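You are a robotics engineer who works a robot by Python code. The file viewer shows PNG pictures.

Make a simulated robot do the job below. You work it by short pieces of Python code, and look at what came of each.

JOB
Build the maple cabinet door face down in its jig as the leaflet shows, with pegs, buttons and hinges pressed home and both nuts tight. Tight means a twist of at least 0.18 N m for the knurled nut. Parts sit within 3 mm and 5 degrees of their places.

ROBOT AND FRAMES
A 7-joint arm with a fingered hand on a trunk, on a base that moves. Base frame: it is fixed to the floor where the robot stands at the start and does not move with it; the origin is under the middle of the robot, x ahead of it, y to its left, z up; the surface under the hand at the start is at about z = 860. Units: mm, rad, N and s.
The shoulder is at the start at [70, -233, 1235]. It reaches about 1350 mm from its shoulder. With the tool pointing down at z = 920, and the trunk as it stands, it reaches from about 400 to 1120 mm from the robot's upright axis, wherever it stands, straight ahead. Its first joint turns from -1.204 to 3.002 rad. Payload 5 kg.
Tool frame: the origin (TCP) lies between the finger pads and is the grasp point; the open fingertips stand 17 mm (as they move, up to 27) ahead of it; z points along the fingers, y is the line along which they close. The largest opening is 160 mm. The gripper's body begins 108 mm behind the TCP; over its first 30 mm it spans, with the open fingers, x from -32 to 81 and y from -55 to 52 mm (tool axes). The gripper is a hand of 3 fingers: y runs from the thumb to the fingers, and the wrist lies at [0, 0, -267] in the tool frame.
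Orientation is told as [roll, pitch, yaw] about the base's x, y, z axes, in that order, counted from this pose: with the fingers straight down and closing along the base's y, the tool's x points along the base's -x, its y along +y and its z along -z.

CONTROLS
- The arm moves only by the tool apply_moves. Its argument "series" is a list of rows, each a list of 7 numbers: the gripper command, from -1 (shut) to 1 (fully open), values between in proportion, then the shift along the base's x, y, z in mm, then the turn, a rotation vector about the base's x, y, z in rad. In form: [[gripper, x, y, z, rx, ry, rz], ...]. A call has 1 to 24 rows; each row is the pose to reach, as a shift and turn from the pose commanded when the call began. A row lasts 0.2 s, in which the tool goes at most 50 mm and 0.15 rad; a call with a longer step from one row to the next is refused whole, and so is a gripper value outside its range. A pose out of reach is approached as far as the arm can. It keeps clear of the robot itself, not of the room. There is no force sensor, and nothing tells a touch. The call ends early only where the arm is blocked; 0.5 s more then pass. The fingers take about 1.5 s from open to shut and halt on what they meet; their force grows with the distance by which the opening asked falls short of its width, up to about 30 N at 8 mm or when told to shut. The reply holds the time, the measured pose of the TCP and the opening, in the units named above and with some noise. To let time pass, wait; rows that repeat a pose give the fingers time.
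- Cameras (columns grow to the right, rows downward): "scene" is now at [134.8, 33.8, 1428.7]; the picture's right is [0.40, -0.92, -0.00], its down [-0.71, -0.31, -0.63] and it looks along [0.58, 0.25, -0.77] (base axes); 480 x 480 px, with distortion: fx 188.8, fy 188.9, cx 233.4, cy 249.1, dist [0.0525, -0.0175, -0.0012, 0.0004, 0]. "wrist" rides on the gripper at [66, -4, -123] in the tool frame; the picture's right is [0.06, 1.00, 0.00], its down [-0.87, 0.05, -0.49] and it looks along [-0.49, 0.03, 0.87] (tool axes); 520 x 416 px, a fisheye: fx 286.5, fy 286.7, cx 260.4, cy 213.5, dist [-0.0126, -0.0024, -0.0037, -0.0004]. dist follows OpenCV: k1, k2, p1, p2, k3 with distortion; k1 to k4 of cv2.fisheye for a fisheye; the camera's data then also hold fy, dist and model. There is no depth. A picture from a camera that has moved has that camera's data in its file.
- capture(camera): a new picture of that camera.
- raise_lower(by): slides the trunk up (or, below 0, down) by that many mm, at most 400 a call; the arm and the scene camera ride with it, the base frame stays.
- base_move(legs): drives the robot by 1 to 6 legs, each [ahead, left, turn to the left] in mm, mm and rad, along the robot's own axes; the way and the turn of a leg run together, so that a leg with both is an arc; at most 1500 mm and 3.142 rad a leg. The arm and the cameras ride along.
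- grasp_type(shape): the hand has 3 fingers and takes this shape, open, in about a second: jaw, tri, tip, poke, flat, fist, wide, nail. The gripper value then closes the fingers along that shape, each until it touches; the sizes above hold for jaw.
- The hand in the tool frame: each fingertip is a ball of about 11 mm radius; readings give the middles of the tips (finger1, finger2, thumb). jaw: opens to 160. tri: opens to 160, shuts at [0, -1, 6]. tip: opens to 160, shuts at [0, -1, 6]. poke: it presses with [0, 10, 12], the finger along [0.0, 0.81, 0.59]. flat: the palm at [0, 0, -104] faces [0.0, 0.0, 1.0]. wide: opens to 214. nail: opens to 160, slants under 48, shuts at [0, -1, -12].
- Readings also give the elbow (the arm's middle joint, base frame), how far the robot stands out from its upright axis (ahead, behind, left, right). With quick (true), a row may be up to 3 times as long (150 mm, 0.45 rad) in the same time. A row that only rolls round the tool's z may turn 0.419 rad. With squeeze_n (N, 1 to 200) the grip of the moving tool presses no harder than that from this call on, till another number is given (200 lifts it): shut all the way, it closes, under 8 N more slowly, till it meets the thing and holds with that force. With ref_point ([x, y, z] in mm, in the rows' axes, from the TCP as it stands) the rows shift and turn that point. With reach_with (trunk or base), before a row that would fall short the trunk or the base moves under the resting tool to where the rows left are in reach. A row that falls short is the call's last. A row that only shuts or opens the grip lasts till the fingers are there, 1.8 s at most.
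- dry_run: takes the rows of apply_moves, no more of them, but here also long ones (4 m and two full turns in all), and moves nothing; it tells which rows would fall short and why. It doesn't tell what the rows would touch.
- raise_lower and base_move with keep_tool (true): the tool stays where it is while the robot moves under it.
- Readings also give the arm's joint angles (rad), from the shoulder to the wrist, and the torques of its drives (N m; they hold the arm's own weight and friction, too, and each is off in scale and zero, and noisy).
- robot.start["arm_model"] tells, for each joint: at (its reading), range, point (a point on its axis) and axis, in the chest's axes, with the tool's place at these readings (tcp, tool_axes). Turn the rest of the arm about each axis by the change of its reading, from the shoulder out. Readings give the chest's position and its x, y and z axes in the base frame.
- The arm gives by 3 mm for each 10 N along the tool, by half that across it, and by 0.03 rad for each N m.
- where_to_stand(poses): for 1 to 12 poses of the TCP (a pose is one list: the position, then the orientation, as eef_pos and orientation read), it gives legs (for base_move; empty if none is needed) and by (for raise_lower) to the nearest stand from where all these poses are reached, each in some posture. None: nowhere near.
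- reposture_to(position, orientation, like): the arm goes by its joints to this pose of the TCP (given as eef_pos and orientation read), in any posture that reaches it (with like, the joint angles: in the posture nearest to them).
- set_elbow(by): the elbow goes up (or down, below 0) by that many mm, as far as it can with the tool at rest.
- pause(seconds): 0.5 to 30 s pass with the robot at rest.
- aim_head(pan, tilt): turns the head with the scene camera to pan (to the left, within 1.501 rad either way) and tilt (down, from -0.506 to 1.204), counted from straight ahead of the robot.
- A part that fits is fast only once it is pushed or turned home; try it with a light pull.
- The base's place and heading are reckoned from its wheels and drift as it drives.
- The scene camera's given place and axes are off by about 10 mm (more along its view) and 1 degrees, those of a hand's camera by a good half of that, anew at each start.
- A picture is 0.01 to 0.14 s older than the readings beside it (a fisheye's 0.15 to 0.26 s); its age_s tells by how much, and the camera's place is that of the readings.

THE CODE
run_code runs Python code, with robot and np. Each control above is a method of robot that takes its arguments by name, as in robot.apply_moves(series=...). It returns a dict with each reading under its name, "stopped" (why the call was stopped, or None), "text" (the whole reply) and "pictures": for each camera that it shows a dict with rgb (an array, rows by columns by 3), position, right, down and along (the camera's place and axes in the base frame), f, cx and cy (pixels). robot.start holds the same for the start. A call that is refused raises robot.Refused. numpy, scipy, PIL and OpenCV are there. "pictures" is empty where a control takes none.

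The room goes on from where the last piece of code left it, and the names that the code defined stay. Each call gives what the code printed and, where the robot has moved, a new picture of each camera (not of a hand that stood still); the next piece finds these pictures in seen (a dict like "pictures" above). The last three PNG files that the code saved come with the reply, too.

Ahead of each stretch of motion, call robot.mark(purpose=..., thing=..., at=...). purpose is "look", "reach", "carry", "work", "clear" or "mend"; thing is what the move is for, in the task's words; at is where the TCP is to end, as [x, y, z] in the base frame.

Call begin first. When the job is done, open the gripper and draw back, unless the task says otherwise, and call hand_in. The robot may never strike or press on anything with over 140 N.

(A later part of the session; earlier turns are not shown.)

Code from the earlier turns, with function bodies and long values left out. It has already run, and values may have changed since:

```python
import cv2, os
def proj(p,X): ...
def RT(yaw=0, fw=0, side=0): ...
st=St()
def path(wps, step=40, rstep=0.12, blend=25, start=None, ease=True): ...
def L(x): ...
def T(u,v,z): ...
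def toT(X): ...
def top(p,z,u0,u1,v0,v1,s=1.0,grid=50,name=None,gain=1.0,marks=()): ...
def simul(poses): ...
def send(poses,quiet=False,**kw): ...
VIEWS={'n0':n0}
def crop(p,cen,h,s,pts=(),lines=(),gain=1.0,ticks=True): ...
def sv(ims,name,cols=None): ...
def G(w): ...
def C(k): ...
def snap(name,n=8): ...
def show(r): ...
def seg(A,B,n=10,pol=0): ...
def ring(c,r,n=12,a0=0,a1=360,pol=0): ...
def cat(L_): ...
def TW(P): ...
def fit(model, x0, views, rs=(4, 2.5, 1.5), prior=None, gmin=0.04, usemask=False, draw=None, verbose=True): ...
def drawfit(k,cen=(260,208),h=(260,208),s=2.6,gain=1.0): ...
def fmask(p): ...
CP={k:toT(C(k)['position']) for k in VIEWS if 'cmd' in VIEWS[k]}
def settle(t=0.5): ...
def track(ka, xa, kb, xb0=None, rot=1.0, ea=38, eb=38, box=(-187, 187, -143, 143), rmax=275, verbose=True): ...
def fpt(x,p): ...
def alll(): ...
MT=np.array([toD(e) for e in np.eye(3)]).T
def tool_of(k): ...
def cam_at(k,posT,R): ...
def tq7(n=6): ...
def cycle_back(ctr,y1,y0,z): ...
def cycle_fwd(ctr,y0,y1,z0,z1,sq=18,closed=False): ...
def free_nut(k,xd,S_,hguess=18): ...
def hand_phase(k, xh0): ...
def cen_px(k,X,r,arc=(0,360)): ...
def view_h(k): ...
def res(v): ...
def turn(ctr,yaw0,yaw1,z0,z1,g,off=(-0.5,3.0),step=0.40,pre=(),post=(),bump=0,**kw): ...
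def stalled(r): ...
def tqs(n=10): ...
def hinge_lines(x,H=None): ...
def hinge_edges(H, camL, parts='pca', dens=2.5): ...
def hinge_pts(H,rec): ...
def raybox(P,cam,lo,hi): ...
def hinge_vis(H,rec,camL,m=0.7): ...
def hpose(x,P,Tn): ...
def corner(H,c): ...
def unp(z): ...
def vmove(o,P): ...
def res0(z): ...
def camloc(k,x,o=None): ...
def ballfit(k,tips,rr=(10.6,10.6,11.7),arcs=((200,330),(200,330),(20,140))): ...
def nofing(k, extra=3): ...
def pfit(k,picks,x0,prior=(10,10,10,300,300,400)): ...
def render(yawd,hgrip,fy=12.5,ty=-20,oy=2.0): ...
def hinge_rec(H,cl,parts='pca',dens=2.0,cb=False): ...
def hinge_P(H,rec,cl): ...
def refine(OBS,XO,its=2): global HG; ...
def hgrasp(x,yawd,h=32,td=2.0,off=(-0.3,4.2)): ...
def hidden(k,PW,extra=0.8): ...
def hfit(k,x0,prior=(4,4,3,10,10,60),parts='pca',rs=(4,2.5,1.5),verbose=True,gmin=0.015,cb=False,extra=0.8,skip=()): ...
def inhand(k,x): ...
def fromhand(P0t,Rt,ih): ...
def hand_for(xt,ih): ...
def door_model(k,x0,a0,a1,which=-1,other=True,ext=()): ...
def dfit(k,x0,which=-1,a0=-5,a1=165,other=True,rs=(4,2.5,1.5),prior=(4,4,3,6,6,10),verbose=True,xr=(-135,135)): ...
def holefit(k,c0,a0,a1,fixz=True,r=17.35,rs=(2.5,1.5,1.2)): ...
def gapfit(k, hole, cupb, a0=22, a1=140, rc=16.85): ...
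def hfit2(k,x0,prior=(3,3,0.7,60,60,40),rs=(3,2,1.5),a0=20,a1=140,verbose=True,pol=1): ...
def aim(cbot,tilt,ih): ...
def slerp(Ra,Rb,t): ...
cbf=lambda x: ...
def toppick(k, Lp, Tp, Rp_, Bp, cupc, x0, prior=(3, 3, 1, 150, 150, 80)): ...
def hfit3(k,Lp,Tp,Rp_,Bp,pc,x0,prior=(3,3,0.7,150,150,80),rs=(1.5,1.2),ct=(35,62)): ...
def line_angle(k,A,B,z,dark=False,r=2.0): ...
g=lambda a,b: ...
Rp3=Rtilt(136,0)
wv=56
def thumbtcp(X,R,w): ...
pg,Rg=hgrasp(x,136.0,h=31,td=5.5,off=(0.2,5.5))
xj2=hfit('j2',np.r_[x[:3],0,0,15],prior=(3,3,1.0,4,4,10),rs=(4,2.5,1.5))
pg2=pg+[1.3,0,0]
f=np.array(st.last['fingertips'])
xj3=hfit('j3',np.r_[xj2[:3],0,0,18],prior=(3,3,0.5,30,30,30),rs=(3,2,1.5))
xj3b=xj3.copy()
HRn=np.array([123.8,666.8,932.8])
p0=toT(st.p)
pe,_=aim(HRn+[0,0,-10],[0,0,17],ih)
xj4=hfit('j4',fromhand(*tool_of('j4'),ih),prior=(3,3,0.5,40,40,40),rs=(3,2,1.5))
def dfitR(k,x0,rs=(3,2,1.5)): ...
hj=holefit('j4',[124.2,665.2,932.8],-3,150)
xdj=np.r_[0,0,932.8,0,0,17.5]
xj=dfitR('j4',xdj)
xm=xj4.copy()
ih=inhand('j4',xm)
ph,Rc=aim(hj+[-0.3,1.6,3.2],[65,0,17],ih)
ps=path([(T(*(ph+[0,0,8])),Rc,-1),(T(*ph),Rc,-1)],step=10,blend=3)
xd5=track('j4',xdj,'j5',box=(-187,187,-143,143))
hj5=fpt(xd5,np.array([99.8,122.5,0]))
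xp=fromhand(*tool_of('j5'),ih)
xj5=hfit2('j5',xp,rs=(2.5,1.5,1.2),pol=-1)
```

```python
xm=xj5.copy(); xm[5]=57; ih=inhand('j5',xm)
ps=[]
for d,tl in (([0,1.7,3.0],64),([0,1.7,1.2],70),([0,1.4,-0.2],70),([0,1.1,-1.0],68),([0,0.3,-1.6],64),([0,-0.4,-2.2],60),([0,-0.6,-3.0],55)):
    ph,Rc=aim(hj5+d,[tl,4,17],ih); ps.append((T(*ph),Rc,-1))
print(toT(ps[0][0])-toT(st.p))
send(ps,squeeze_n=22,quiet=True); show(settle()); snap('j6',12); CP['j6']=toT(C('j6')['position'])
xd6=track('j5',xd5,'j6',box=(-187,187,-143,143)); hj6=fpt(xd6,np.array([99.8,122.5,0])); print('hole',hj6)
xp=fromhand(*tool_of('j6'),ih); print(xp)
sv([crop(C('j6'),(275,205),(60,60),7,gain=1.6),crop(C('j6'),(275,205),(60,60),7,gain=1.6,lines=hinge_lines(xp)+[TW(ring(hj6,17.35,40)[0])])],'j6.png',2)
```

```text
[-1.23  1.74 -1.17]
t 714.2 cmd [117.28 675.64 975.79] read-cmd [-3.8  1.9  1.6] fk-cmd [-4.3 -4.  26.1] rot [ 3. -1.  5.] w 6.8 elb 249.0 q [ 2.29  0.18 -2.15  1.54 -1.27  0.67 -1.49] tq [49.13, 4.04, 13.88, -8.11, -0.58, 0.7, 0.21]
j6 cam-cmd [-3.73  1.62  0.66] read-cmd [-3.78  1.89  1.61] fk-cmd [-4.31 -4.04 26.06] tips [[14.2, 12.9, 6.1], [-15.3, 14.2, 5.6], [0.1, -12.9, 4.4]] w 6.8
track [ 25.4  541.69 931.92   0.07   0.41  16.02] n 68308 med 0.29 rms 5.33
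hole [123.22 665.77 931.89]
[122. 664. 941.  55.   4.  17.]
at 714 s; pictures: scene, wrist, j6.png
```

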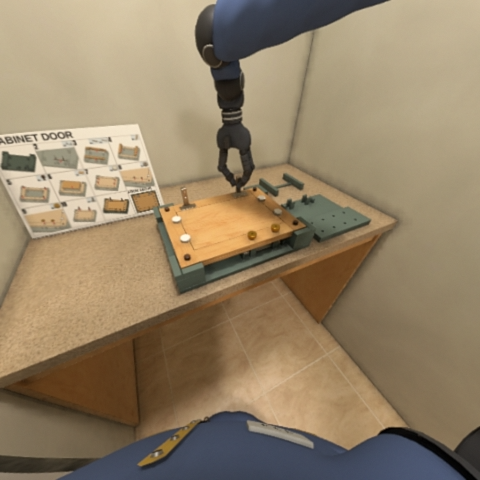

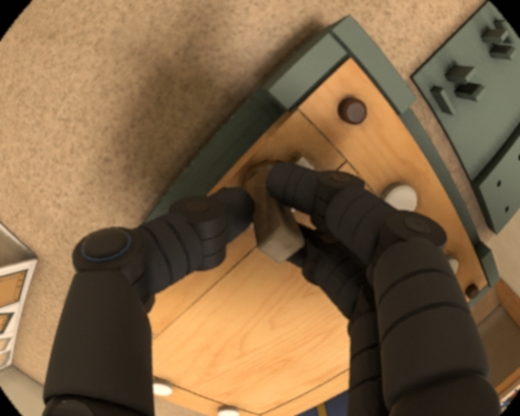

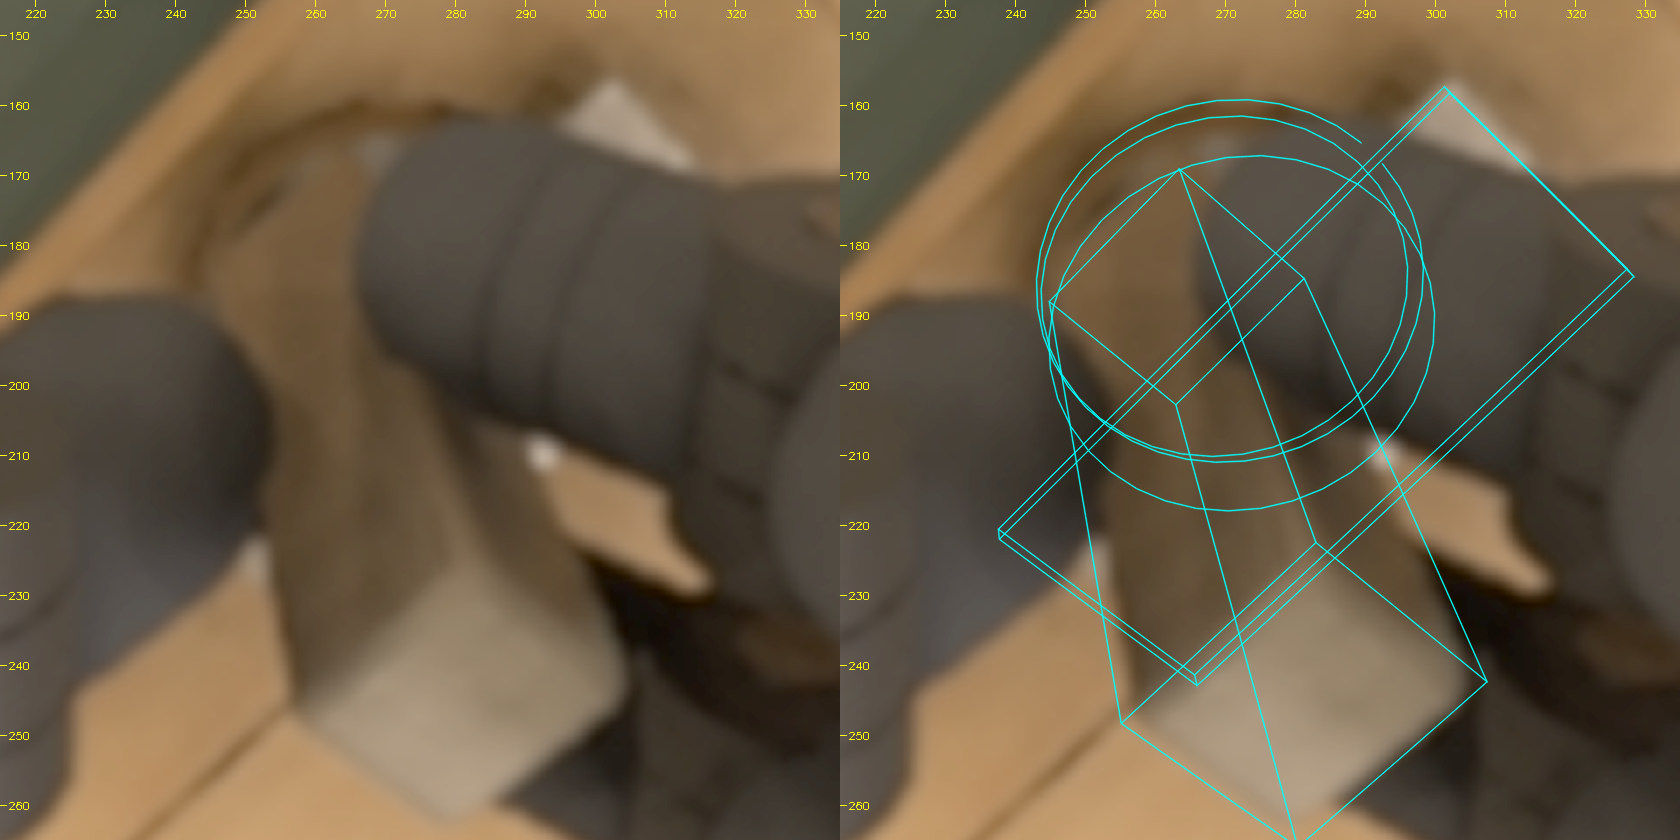

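```python
xj6=hfit3('j6',(256.8,246),(280,222.5),(304.6,242.5),(278.5,262.5),(302.5,156.2),xp); print(inhand('j6',xj6)[0],cbf(xj6))
im1=drawfit('j6',(275,205),(60,60),7,gain=1.6)
ih=inhand('j6',xj6); c6=cbf(xj6); ps=[]; t0=xj6[3]; t1=xj6[4]
ok=abs(c6[0]-hj6[0])<1.6 and -0.5<c6[1]-hj6[1]<2.8 and 40<t0<130
print(ok)
if ok:
    robot.mark(purpose='work',thing='second hinge',at=L(T(*aim(c6+[0,0,-10],[0,0,17],ih)[0])))
    for dv,dz,f in ((-0.2,-0.8,.85),(-0.4,-1.8,.62),(-0.5,-2.8,.4),(-0.5,-3.8,.22),(-0.5,-5,.1),(-0.5,-7.5,0.05),(-0.5,-10,0.05)):
        ph,Rc=aim(c6+[0.1,dv,dz],[t0*f,t1*f,12],ih); ps.append((T(*ph),Rc,-1))
    send(ps,squeeze_n=22,quiet=True); show(settle()); snap('j7',12); CP['j7']=toT(C('j7')['position'])
    xd7_=track('j6',xd6,'j7',xb0=xd6-[0,0,5,0,0,0],box=(-187,187,-143,143)); hj7=fpt(xd7_,np.array([99.8,122.5,0])); print('hole',hj7)
    xp=fromhand(*tool_of('j7'),ih); print(xp.round(1),'plate above wood',xp[2]-hj7[2])
    sv([im1,crop(C('j7'),(275,205),(60,60),7,gain=1.6),crop(C('j7'),(275,205),(60,60),7,gain=1.6,lines=hinge_lines(xp)+[TW(ring(hj7,17.35,40)[0])])],'j7.png',3)
else: sv([im1],'j7.png',1)
```

```text
start [123.3 665.  942.   53.4 -14.5  23.7]
fit [123.12 666.39 942.02  93.62 -17.85 -18.15] sd [0.06 0.15 0.23 2.53 1.92 5.7 ] n 69 med px 0.14
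[-3.28  8.38 34.34] [123.35 667.53 929.88]
True
t 716.3 cmd [117.83 679.02 964.99] read-cmd [-3.4  2.9  5.8] fk-cmd [-2.3 -2.2 32. ] rot [1. 3. 4.] w 7.3 elb 213.0 q [ 2.31  0.11 -2.26  1.46 -1.24  0.82 -1.58] tq [39.02, 1.32, 9.92, -4.39, -0.04, 1.59, 0.19]
j7 cam-cmd [-3.98  0.22  5.56] read-cmd [-3.38  2.95  5.81] fk-cmd [-2.32 -2.19 31.97] tips [[14.2, 12.9, 6.1], [-15.3, 14.2, 5.6], [0.1, -12.9, 4.4]] w 7.3
track [ 24.77 540.5  926.76  -1.51  -0.34  14.29] n 68924 med 0.43 rms 5.26
hole [122.81 664.41 926.6 ]
[123.4 667.  932.1   4.7  -0.9  12. ] plate above wood 5.471120604336193
at 716 s; pictures: scene, wrist
```

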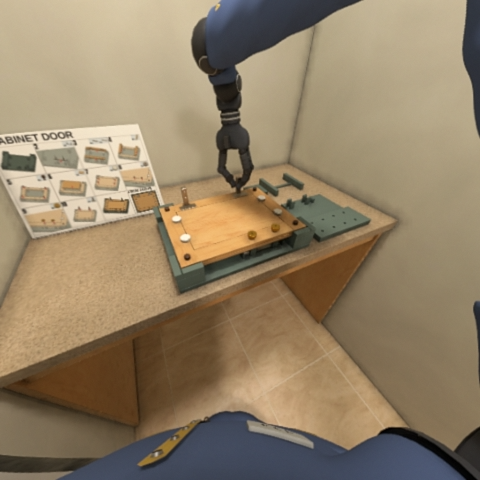

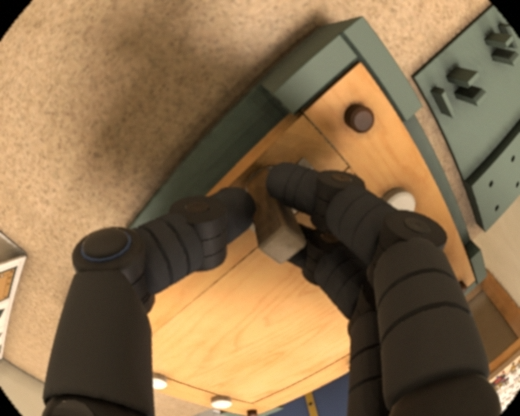

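View /workdir/runs/start0/j7.png

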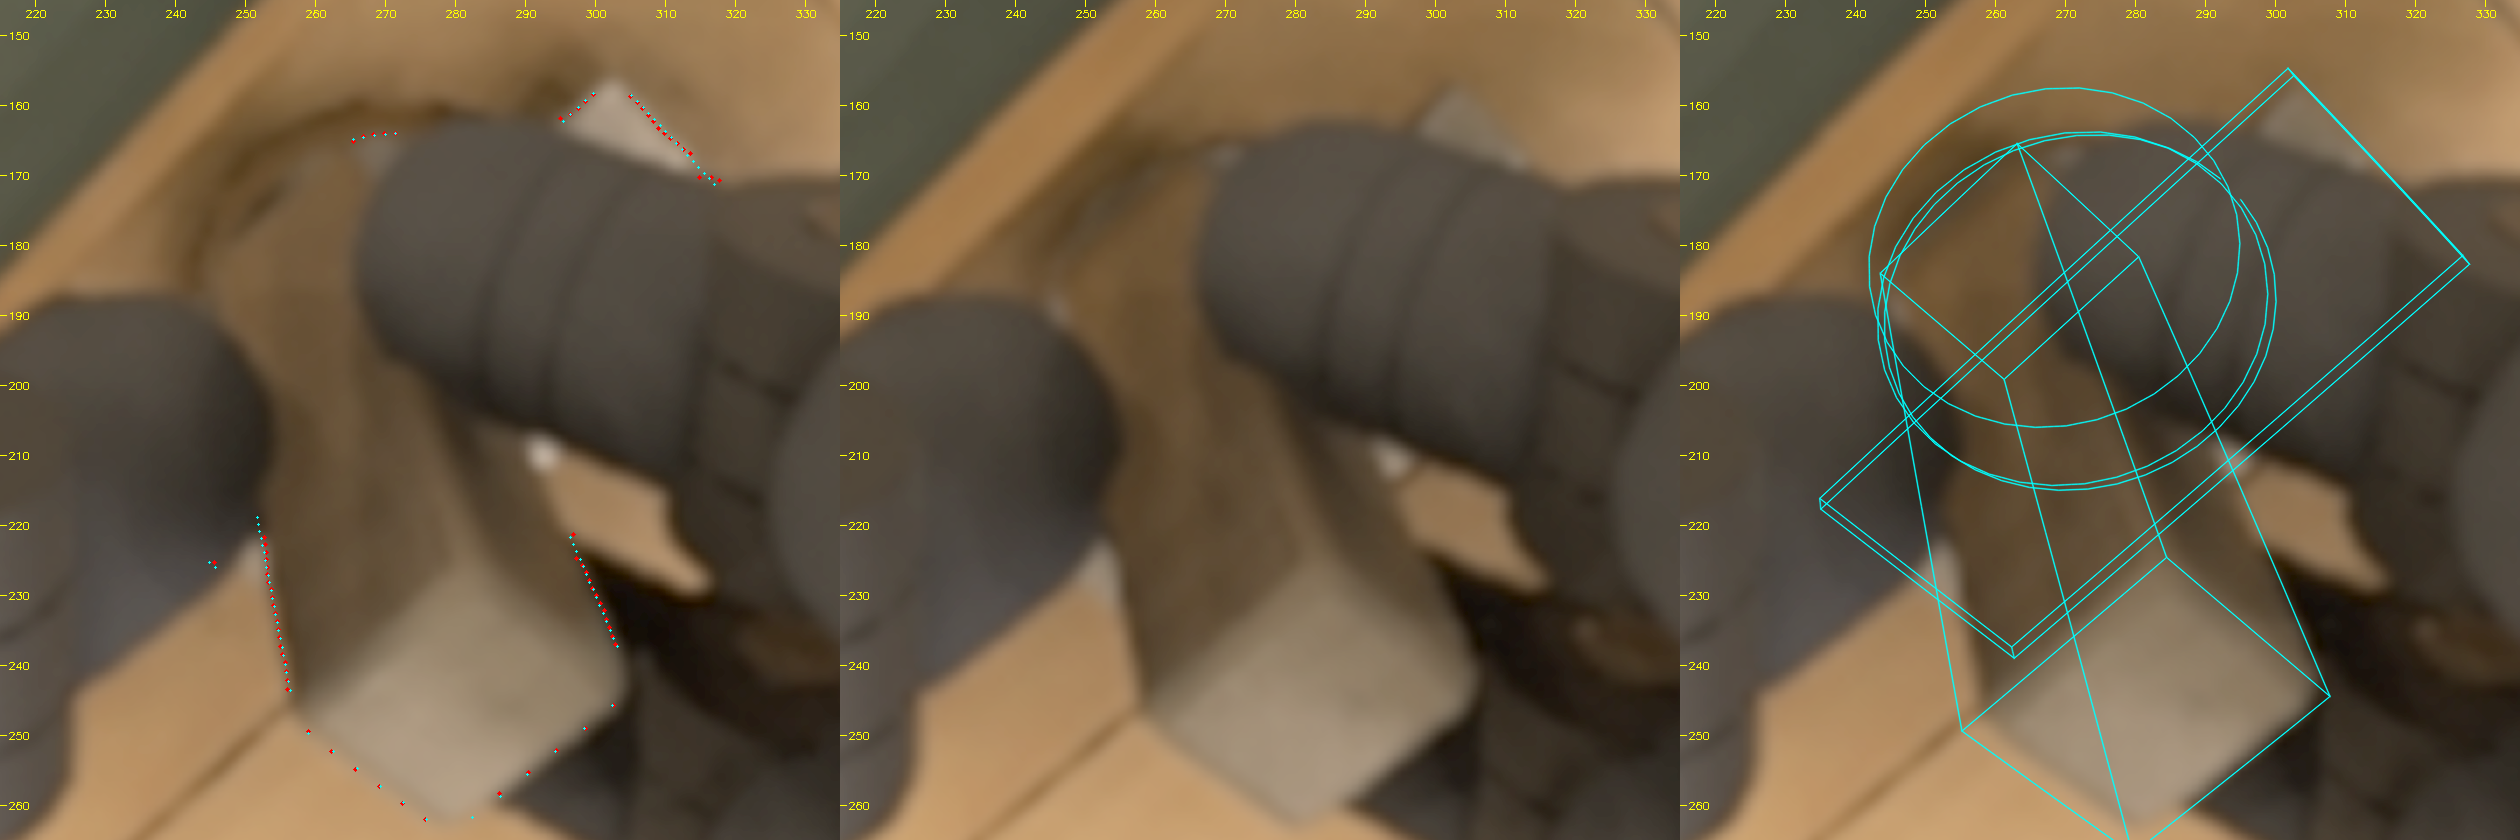

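```python
p0=toT(st.p); R0_=st.R
Hc=np.array([123.2,665.2,931.4])
topc=Hc+[-0.3,7.3,3.6+59.9]; Pt=thumbtcp(topc,Rp3,wv); print(Pt)
robot.mark(purpose='work',thing='second hinge',at=L(T(*(Pt-[0,0,15]))))
ps=[(T(*(p0+[0,0,5.5])),R0_,-1),(T(*(p0+[0,-1,7.5])),R0_,G(24)),(T(*(p0+[0,-2,12])),R0_,G(40)),(T(*(p0+[1,-3,25])),slerp(R0_,Rp3,0.4),G(48))]
ps+=path([(T(p0[0]+5,p0[1]-8,Pt[2]+7),Rp3,G(wv)),(T(*(Pt+[0,0,7])),Rp3,G(wv)),(T(*(Pt+[0,0,2.5])),Rp3,G(wv))],step=18,blend=4,start=ps[-1],ease=False)
for q in ps: 
    th=toT(q[0])+MT@q[1]@np.array([0,-((q[2]+1)*40+11.7),5.6]); print((th-topc).round(1),end=' ')
send(ps,squeeze_n=200,quiet=True); show(settle()); snap('j8',12); CP['j8']=toT(C('j8')['position'])
xd8_=track('j4',xdj,'j8',xb0=xdj+[-1.5,0.5,-1.3,0,0,0],box=(-187,187,-143,143)); hj8=fpt(xd8_,np.array([99.8,122.5,0])); print('hole',hj8)
xj8=hfit('j8',np.r_[hj8+[-0.3,0.2,3.5],0,0,20],prior=(3,3,4,5,5,40),rs=(3,2,1.5,1.2)); print('plate above wood',xj8[2]-hj8[2],xj8[:2]-hj8[:2])
P0t,Rt=tool_of('j8'); th=P0t+Rt@np.array(st.last['fingertips'][2]); print('thumb over top',th-hpose(xj8,np.array([[0,7.3,59.9]]),np.zeros((1,3)))[0][0])
uv=proj(C('j8'),T(*(hj8+[0,0,20])))
a=top(C('j8'),hj8[2],hj8[0]-40,hj8[0]+50,hj8[1]-40,hj8[1]+30,s=10,grid=0,gain=1.4)
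sv([drawfit('j8',uv,(60,50),7,gain=1.6),a],'j8.png',2)
```

```text
[ 151.46  644.92 1012.2 ]
[-12.7  14.4 -31.4] [-20.8  22.  -30.9] [-26.3  26.8 -27.4] [-28.7  28.6 -13.2] [-28.7  27.4   2.5] [-28.1  25.7  17.4] [-18.1  16.5  18.7] [-7.2  6.6 18.7] [ 0.   0.  14.2] t 719.0 cmd [ 151.46  644.92 1014.7 ] read-cmd [-3.9  0.3  1. ] fk-cmd [-4.6 -4.5 26.6] rot [2. 1. 5.] w 55.2 elb 287.0 q [ 2.38  0.28 -2.2   1.61 -1.19  0.75 -1.58] tq [47.27, 0.02, 14.41, -10.37, -0.1, 0.26, 0.18]
j8 cam-cmd [-4.9   0.67  0.2 ] read-cmd [-3.91  0.26  1.  ] fk-cmd [-4.55 -4.46 26.61] tips [[14.6, 38.9, 6.2], [-15.1, 38.1, 5.6], [0.7, -40.3, 4.9]] w 55.2
track [ 26.51 542.15 931.92   1.54  -1.51  15.52] n 68674 med 0.42 rms 7.19
hole [124.39 666.18 932.26]
fit [124.5  666.45 937.15   2.76   1.93  14.  ] sd [0.12 0.08 0.38 2.   4.1  2.27] n 139 med px 0.12
plate above wood 4.898637660028953 [0.1  0.27]
thumb over top [-1.56 -0.17 12.73]
at 719 s; pictures: scene, wrist, j8.png
```

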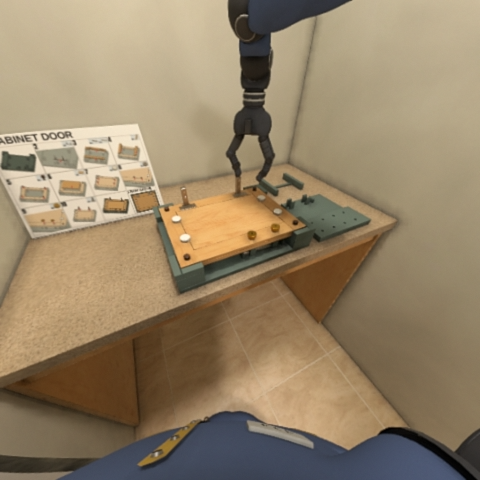

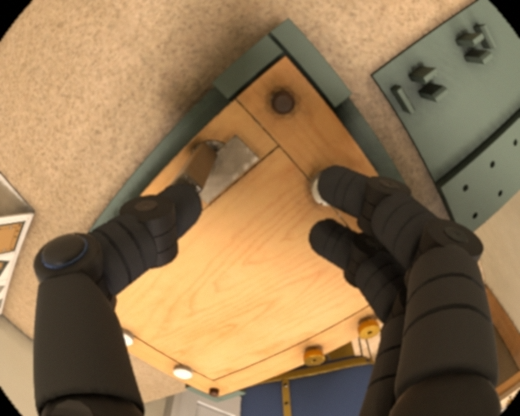

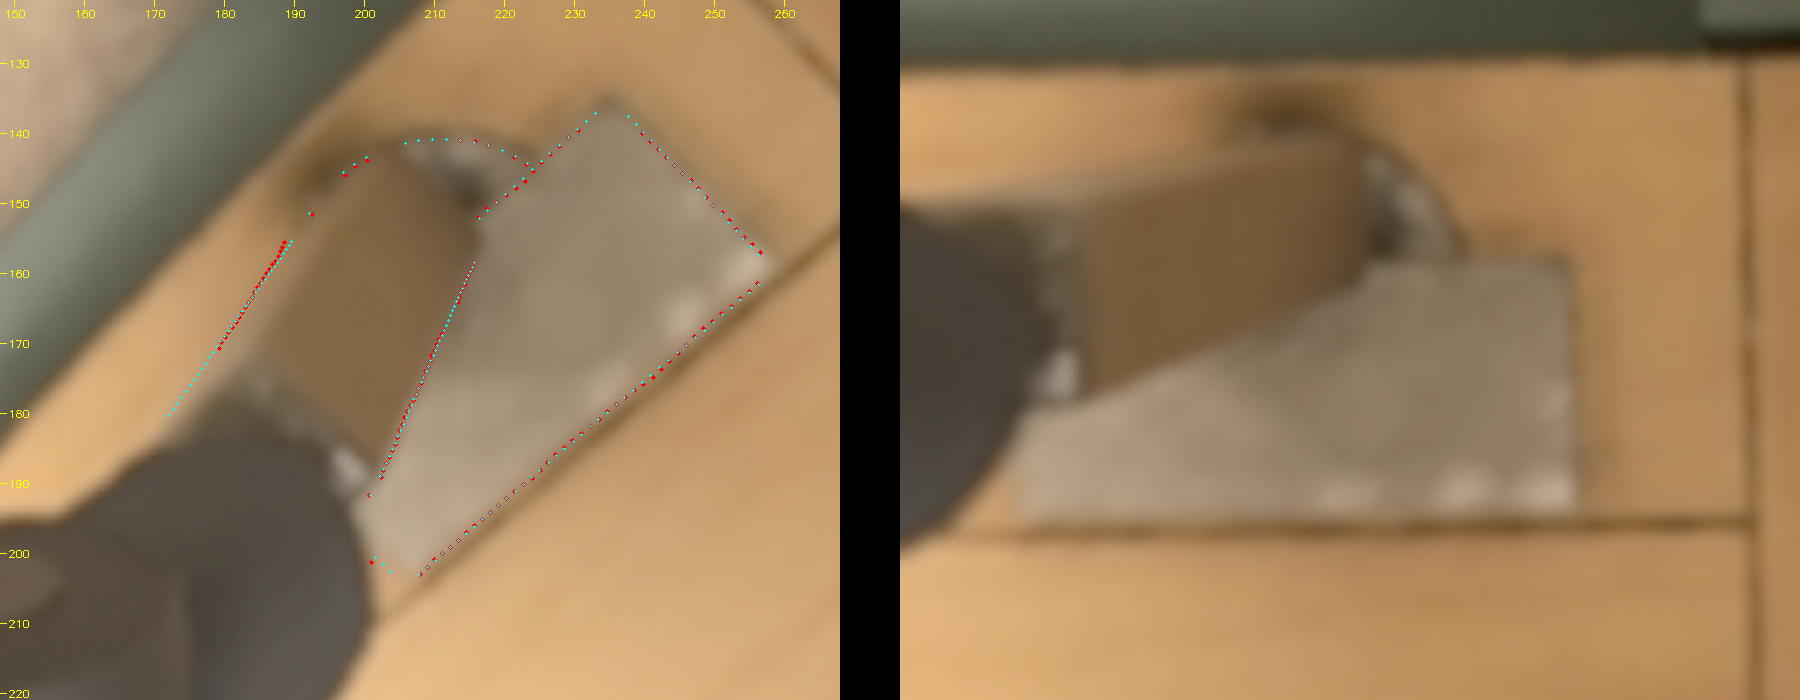

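```python
p0=toT(st.p)
send([(T(*(p0+[du,0,-d])),Rp3,G(wv)) for du,d in ((1,1.5),(1,7),(1,13),(0.8,19),(0.6,23.5))],squeeze_n=200,quiet=True); show(settle()); snap('j9',12); CP['j9']=toT(C('j9')['position'])
xd9_=track('j8',xd8_,'j9',xb0=xd8_-[0,0,19,0,0,0],box=(-187,187,-143,143)); hj9=fpt(xd9_,np.array([99.8,122.5,0])); print('hole',hj9)
xj9=hfit('j9',np.r_[xj8[:3]+hj9-hj8-[0,0,1],xj8[3:]],prior=(3,3,4,5,5,20),rs=(3,2,1.5,1.2)); print('plate above wood',xj9[2]-hj9[2],xj9[:2]-hj9[:2])
P0t,Rt=tool_of('j9'); th=P0t+Rt@np.array(st.last['fingertips'][2]); print('thumb over top',th-hpose(xj9,np.array([[0,7.3,59.9]]),np.zeros((1,3)))[0][0],'thumb over wood',th[2]-hj9[2])
b=top(C('j9'),hj9[2],hj9[0]-40,hj9[0]+50,hj9[1]-40,hj9[1]+30,s=10,grid=0,gain=1.4)
sv([a,b],'j9.png',2)
```

```text
t 720.8 cmd [152.06 644.92 991.2 ] read-cmd [-5.2  2.  19.3] fk-cmd [-3.9  0.7 41.5] rot [44. 41.  9.] w 56.2 elb 306.0 q [ 2.36  0.33 -2.18  1.63 -1.15  0.72 -1.56] tq [16.81, -5.28, -2.42, 0.89, -1.44, -1.54, 0.32]
j9 cam-cmd [-5.79  1.75 18.66] read-cmd [-5.18  1.98 19.3 ] fk-cmd [-3.93  0.73 41.52] tips [[14.6, 38.9, 6.2], [-15.1, 38.1, 5.6], [0.4, -38.3, 4.6]] w 56.2
track [ 26.86 541.02 913.57   1.03   0.31  13.33] n 85585 med 0.28 rms 7.74
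hole [125.02 664.84 913.67]
fit [125.16 664.95 917.73   6.69 -32.21  17.79] sd [0.17 0.08 0.47 3.34 8.92 2.55] n 155 med px 0.15
plate above wood 4.065621135214428 [0.15 0.11]
thumb over top [ 1.68 -0.02  8.95] thumb over wood 72.93078648042979
at 721 s; pictures: scene, wrist, j9.png
```

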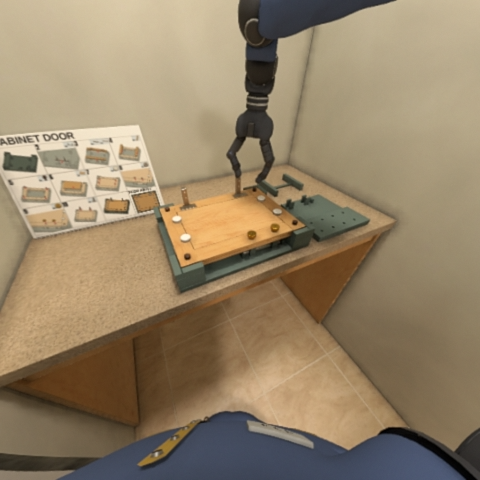

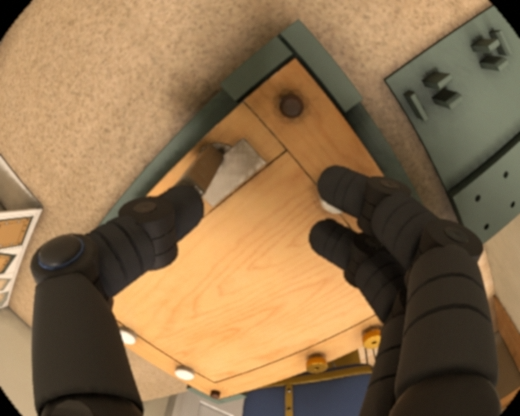

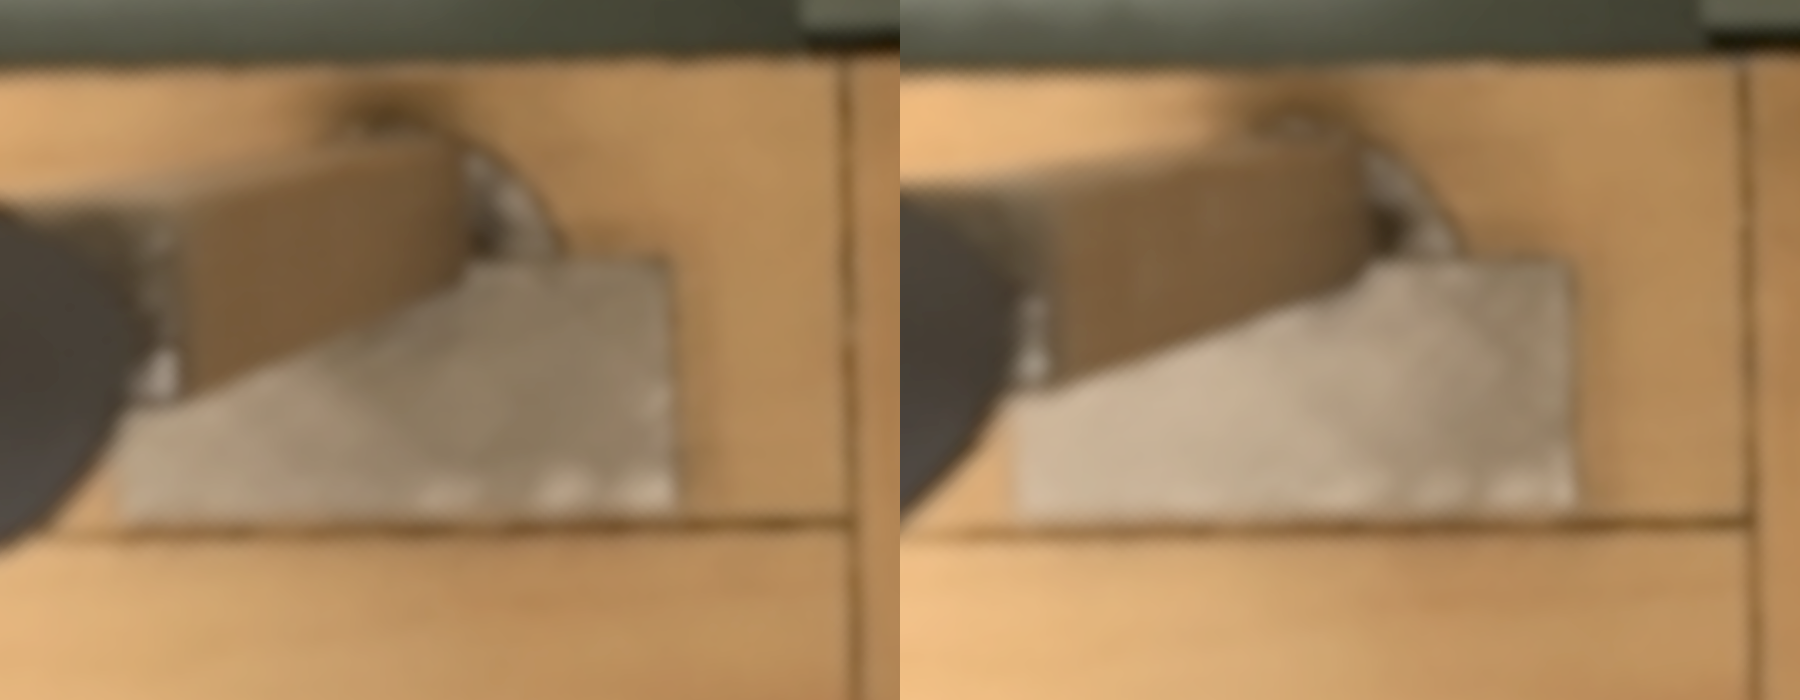

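```python
ims=[]
for k,X in [('m1',(410,515,879)),('e10',(335,498,879)),('d10',(385,498,879)),('q18',(415,505,879)),('d10',(335,498,879)),('e10',(375,498,879))]:
    uv=proj(C(k),T(*X)); im=crop(C(k),uv,(28,22),11,gain=1.7); cv2.putText(im,k,(30,50),0,0.9,(255,0,0),2); ims.append(im)
sv(ims,'thick.png',3)
c=[]
for k in VIEWS:
    p=C(k); cp=toT(p['position'])
    if list(VIEWS).index(k)>list(VIEWS).index('i2'): break
    for X in (np.array([390.7,510,879.]),np.array([321.5,510,879.])):
        uv=proj(p,T(*X)); d=np.linalg.norm(cp-X); el=np.degrees(np.arcsin((cp[2]-X[2])/d))
        if 15<uv[0]<505 and 15<uv[1]<401 and d<260 and el<45 and np.hypot(uv[0]-260,uv[1]-213)<285 and not fmask(p)[int(uv[1]),int(uv[0])]: c.append((round(d/np.cos(np.radians(el))),k,int(X[0]),round(d),round(el)))
print(sorted(c)[:14])
```

```text
[(214, 'w7', 390, 168, 39), (220, 'w10', 390, 174, 37), (223, 'v2', 390, 168, 41), (238, 'd10', 321, 169, 45), (239, 'e10', 321, 177, 42), (239, 'q18a', 390, 176, 43), (243, 'q10', 321, 189, 39), (243, 'q11a', 321, 189, 39), (244, 'n2', 321, 212, 29), (249, 'd10', 390, 200, 37), (249, 'q17', 390, 180, 44), (252, 'q9', 321, 192, 41), (258, 'n1', 321, 218, 32), (258, 'w3', 321, 225, 29)]
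at 721 s; pictures: thick.png
```

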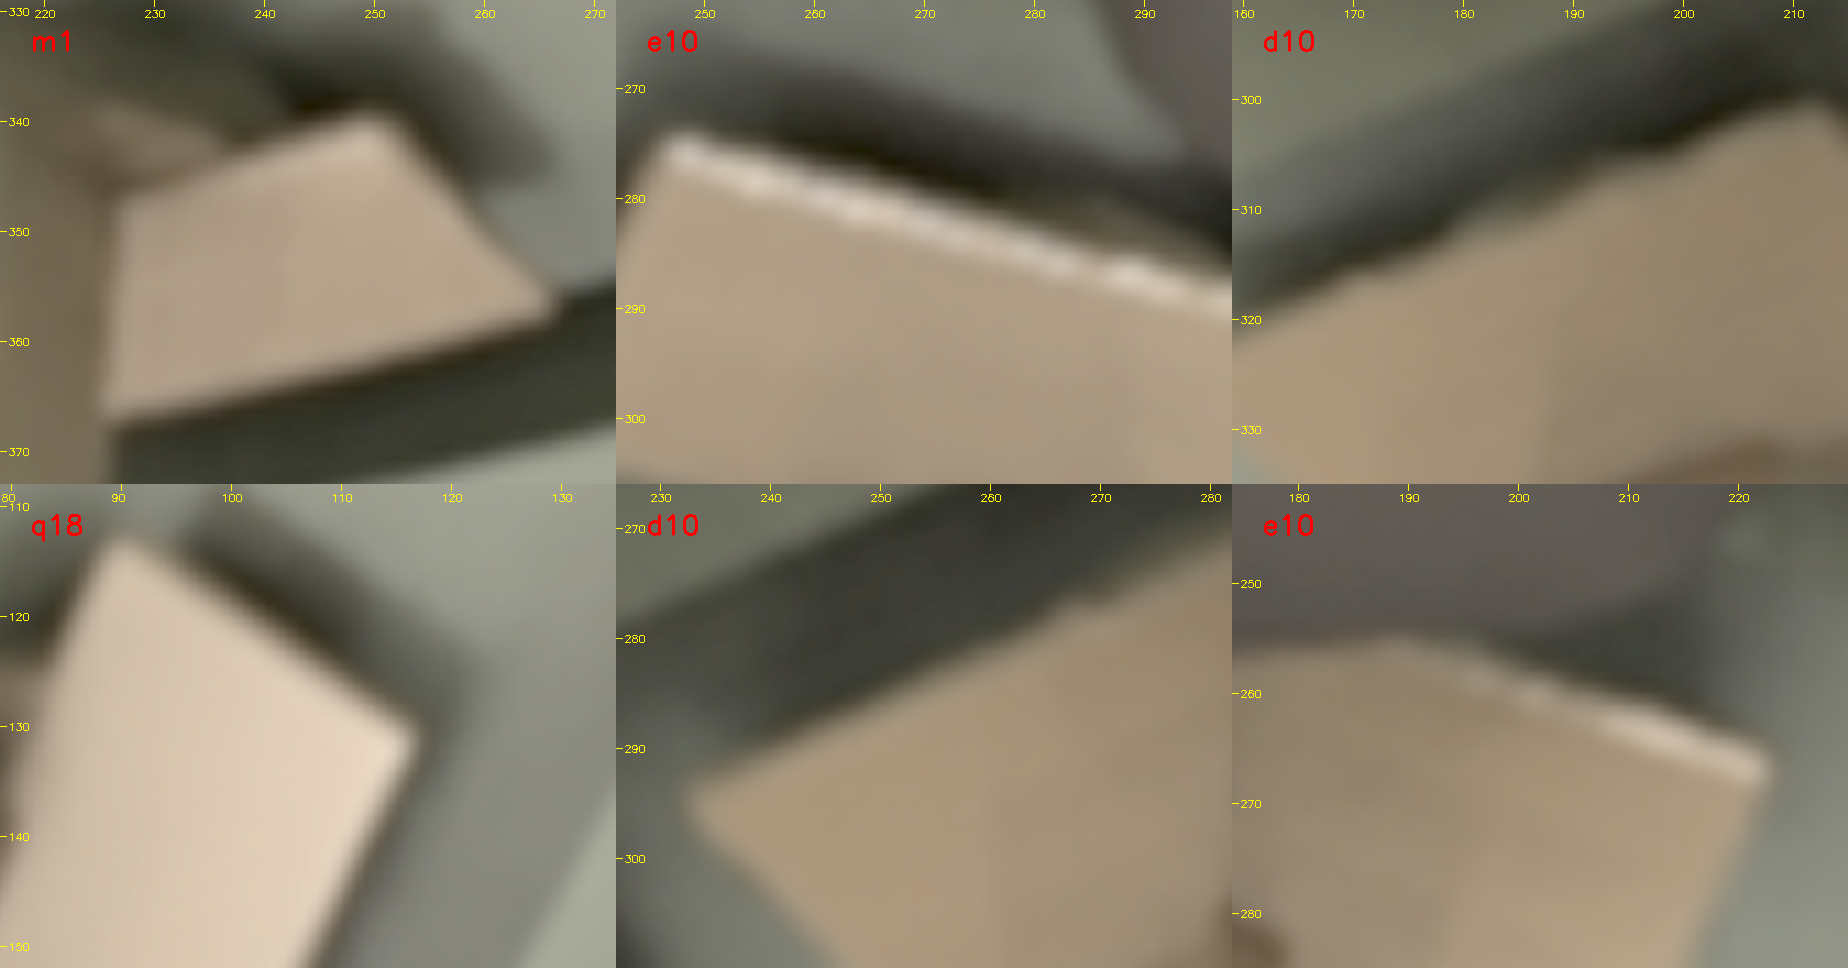

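```python
ims=[]
for k,X in [('w7',(390,512,879)),('w10',(390,512,879)),('v2',(390,512,879)),('n2',(390,512,879)),('q18a',(390,512,879)),('q10',(330,512,879))]:
    uv=proj(C(k),T(*X)); im=crop(C(k),uv,(55,42),6,gain=1.9); cv2.putText(im,k+' '+str((toT(C(k)['position'])-X).round()),(30,50),0,0.7,(255,0,0),2); ims.append(im)
sv(ims,'thick.png',3)
```

```text
at 721 s; pictures: thick.png
```

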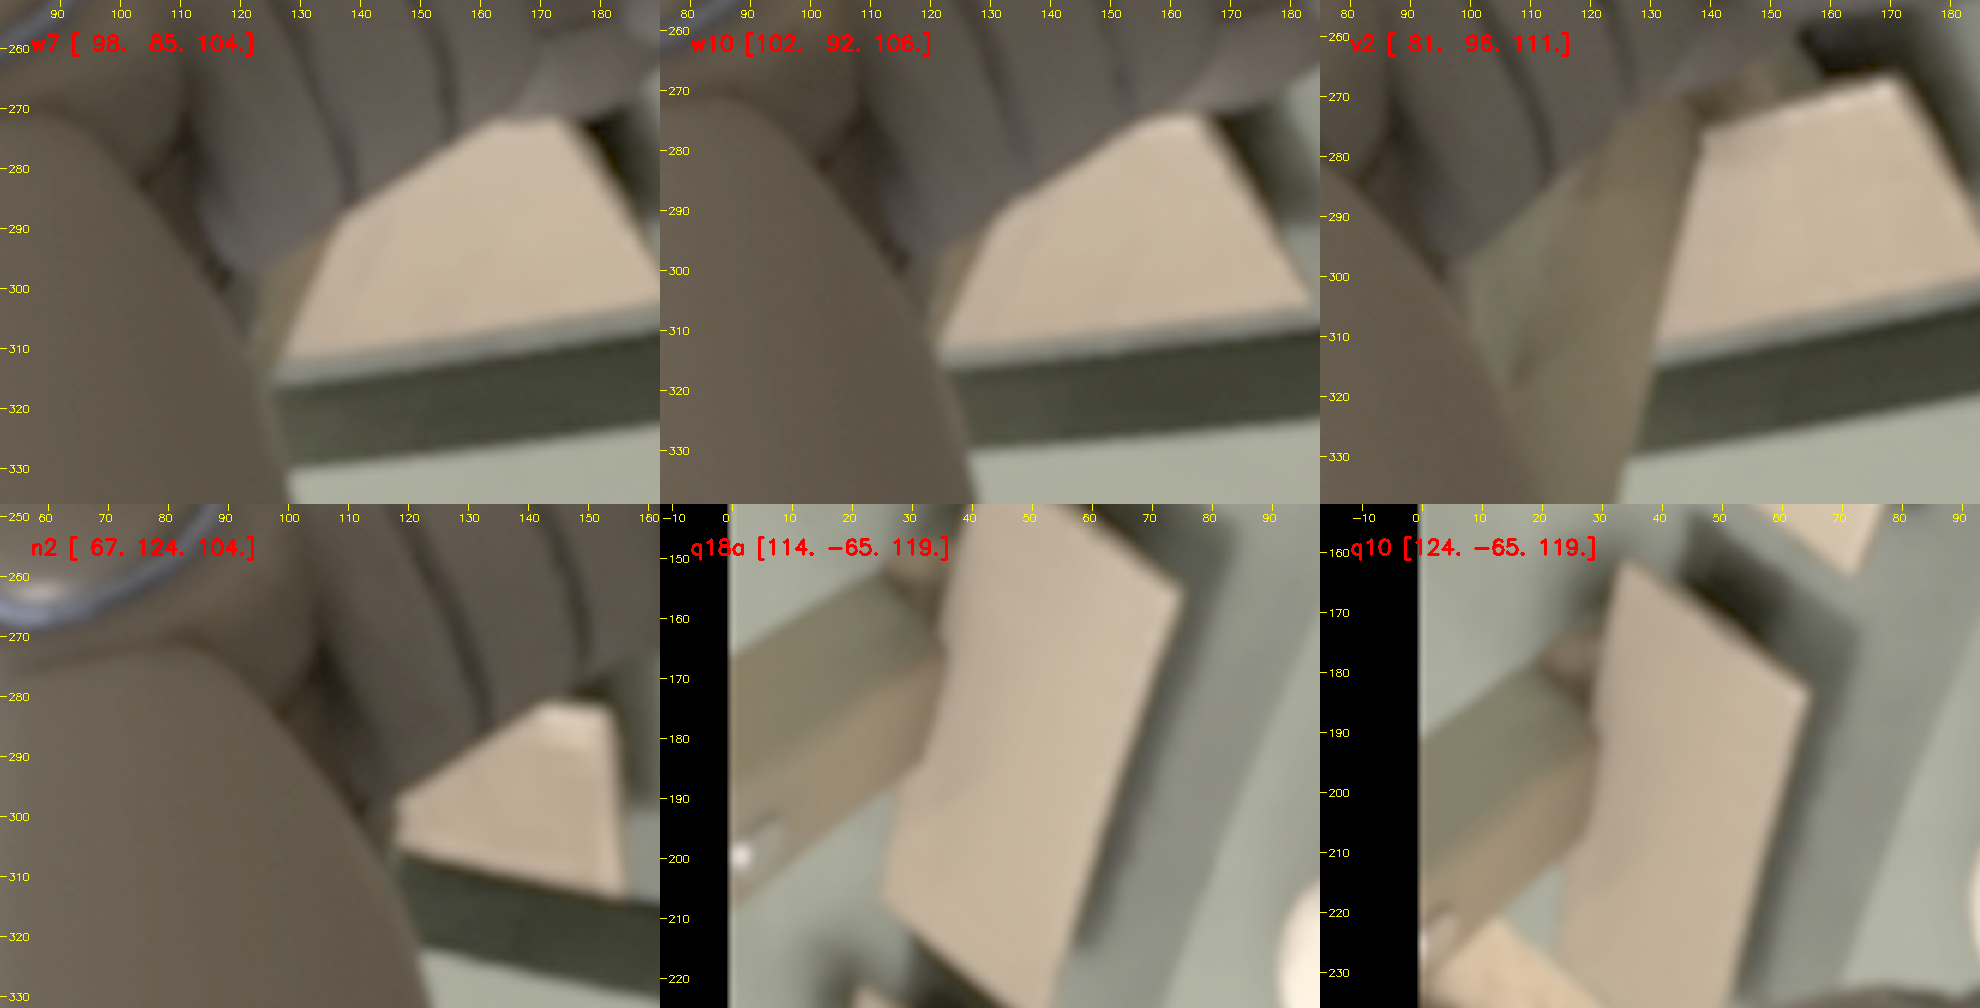

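```python
def finger_hide(cam,P0t,Rt,w,PW):
    d=PW-cam; Ld=np.linalg.norm(d,axis=1); d=d/Ld[:,None]; best=np.full(len(PW),1e9)
    yt=w/2+11
    for c,r_,k1,k2,k3 in (([15,yt,6],10.6,[15,yt+4,-20],[15,40+yt*.5,-60],[15,40,-104]),([-15,yt,6],10.6,[-15,yt+4,-20],[-15,40+yt*.5,-60],[-15,40,-104]),([0,-yt,5],11.7,[0,-yt-2,-21],[0,-45-yt*.5,-58],[0,-42,-104])):
        J=np.array([c,k1,k2,k3],float); RR=[r_,r_+2,16,17]
        for i in range(3):
            for t in np.linspace(0,1,6):
                o=P0t+Rt@(J[i]*(1-t)+J[i+1]*t)-cam; s=d@o; best=np.minimum(best,np.linalg.norm(o-d*s[:,None],axis=1)-(RR[i]*(1-t)+RR[i+1]*t))
    return best
PW=np.array([[-103,642,934],[-48,643,934],[97,645,934],[152,646,934.]])
for tcp,fw in (((24,560,985),0.45),((24,560,985),0.6),((24,520,990),0.5),((24,590,985),0.6),((24,590,985),0.75)):
    R=RT(0,fw=fw); cam=cam_at('j8',tcp,R); cp=toT(cam['position'])
    print(tcp,fw,'cam',cp.round(),'uv',proj(cam,TW(PW)).round().tolist(),'clear',finger_hide(cp,np.array(tcp,float),MT@R,160,PW).round(),'dist',np.linalg.norm(PW-cp,axis=1).round(),'elev',np.degrees(np.arctan2(cp[2]-934,643-cp[1])).round())
    ps=path([(T(150,635,1030),None,None),(T(*tcp),R,1)],step=44,rstep=0.14); print('  ',len(ps),simul(ps))
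```

```text
(24, 560, 985) 0.45 cam [  27.  448. 1063.] uv [[397.0, 227.0], [340.0, 225.0], [169.0, 218.0], [113.0, 215.0]] clear [ 1. 30. 33.  2.] dist [267. 245. 246. 268.] elev 33.0
   20 (array([ 2.23,  0.49, -1.76,  2.17, -1.21,  0.12,  1.31]), np.float64(416.2903083530305), np.float64(0.002148510243040016))
(24, 560, 985) 0.6 cam [  27.  437. 1045.] uv [[398.0, 211.0], [341.0, 208.0], [170.0, 200.0], [114.0, 198.0]] clear [ 8. 32. 33.  1.] dist [266. 245. 246. 268.] elev 28.0
   20 (array([ 2.23,  0.53, -1.77,  2.27, -1.17, -0.06,  1.37]), np.float64(440.9531785925082), np.float64(0.005037186478949838))
(24, 520, 990) 0.5 cam [  27.  404. 1062.] uv [[379.0, 237.0], [328.0, 236.0], [179.0, 229.0], [129.0, 226.0]] clear [ 9. 30. 38. 13.] dist [300. 281. 282. 301.] elev 28.0
   20 (array([ 2.28,  0.54, -1.76,  2.29, -1.19,  0.08,  1.39]), np.float64(432.5405806831759), np.float64(0.002861608971534359))
(24, 590, 985) 0.6 cam [  27.  467. 1045.] uv [[413.0, 194.0], [352.0, 190.0], [161.0, 181.0], [100.0, 180.0]] clear [-3. 32. 29.  1.] dist [244. 221. 221. 245.] elev 32.0
   20 (array([ 2.2 ,  0.5 , -1.77,  2.2 , -1.17, -0.06,  1.32]), np.float64(434.76982153569327), np.float64(0.004767556040198769))
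(24, 590, 985) 0.75 cam [  27.  460. 1026.] uv [[416.0, 182.0], [355.0, 176.0], [160.0, 166.0], [99.0, 167.0]] clear [-2. 32. 32.  8.] dist [242. 218. 218. 243.] elev 27.0
   20 (array([ 2.2 ,  0.53, -1.78,  2.29, -1.14, -0.25,  1.37]), np.float64(458.13973983197627), np.float64(0.012777196778104516))
at 721 s; pictures: none, as the robot has not moved
```

```python
p0=toT(st.p); Rv=RT(0,fw=0.38)
robot.mark(purpose='clear',thing='second hinge',at=L(T(24,568,986)))
ps=[(T(*(p0+[0,0,d])),Rp3,G(wv)) for d in (10,24,36)]
ps+=path([(T(58,590,1030),slerp(Rp3,Rv,0.72),G(110)),(T(24,568,986),Rv,1)],step=44,rstep=0.145,blend=20,start=ps[-1])
print(len(ps),simul(ps))
send(ps,squeeze_n=200,quiet=True); show(settle()); snap('z1',16); CP['z1']=toT(C('z1')['position'])
ims=[]
for X in ([-76,652,940],[124,655,940]):
    uv=proj(C('z1'),T(*X)); ims.append(crop(C('z1'),uv,(50,36),9,gain=1.2))
sv(ims,'z1.png',2)
```

```text
21 (array([ 2.22,  0.47, -1.75,  2.11, -1.24,  0.19,  1.27]), np.float64(395.92361877033113), np.float64(0.002210204289314565))
t 725.9 cmd [ 24. 568. 986.] read-cmd [-1.5  1.1  0.8] fk-cmd [-3.5 -2.4 26.2] rot [2. 3. 4.] w 160.2 elb 377.0 q [ 2.22  0.47 -1.75  2.12 -1.24  0.19  1.27] tq [41.84, -0.99, 17.16, -7.79, 0.36, -0.35, 0.19]
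z1 cam-cmd [-1.79  1.75 -1.03] read-cmd [-1.49  1.12  0.8 ] fk-cmd [-3.53 -2.36 26.23] tips [[15.1, 91.0, 6.7], [-14.8, 91.3, 6.3], [-0.5, -92.4, 4.3]] w 160.2
at 726 s; pictures: scene, wrist, z1.png
```

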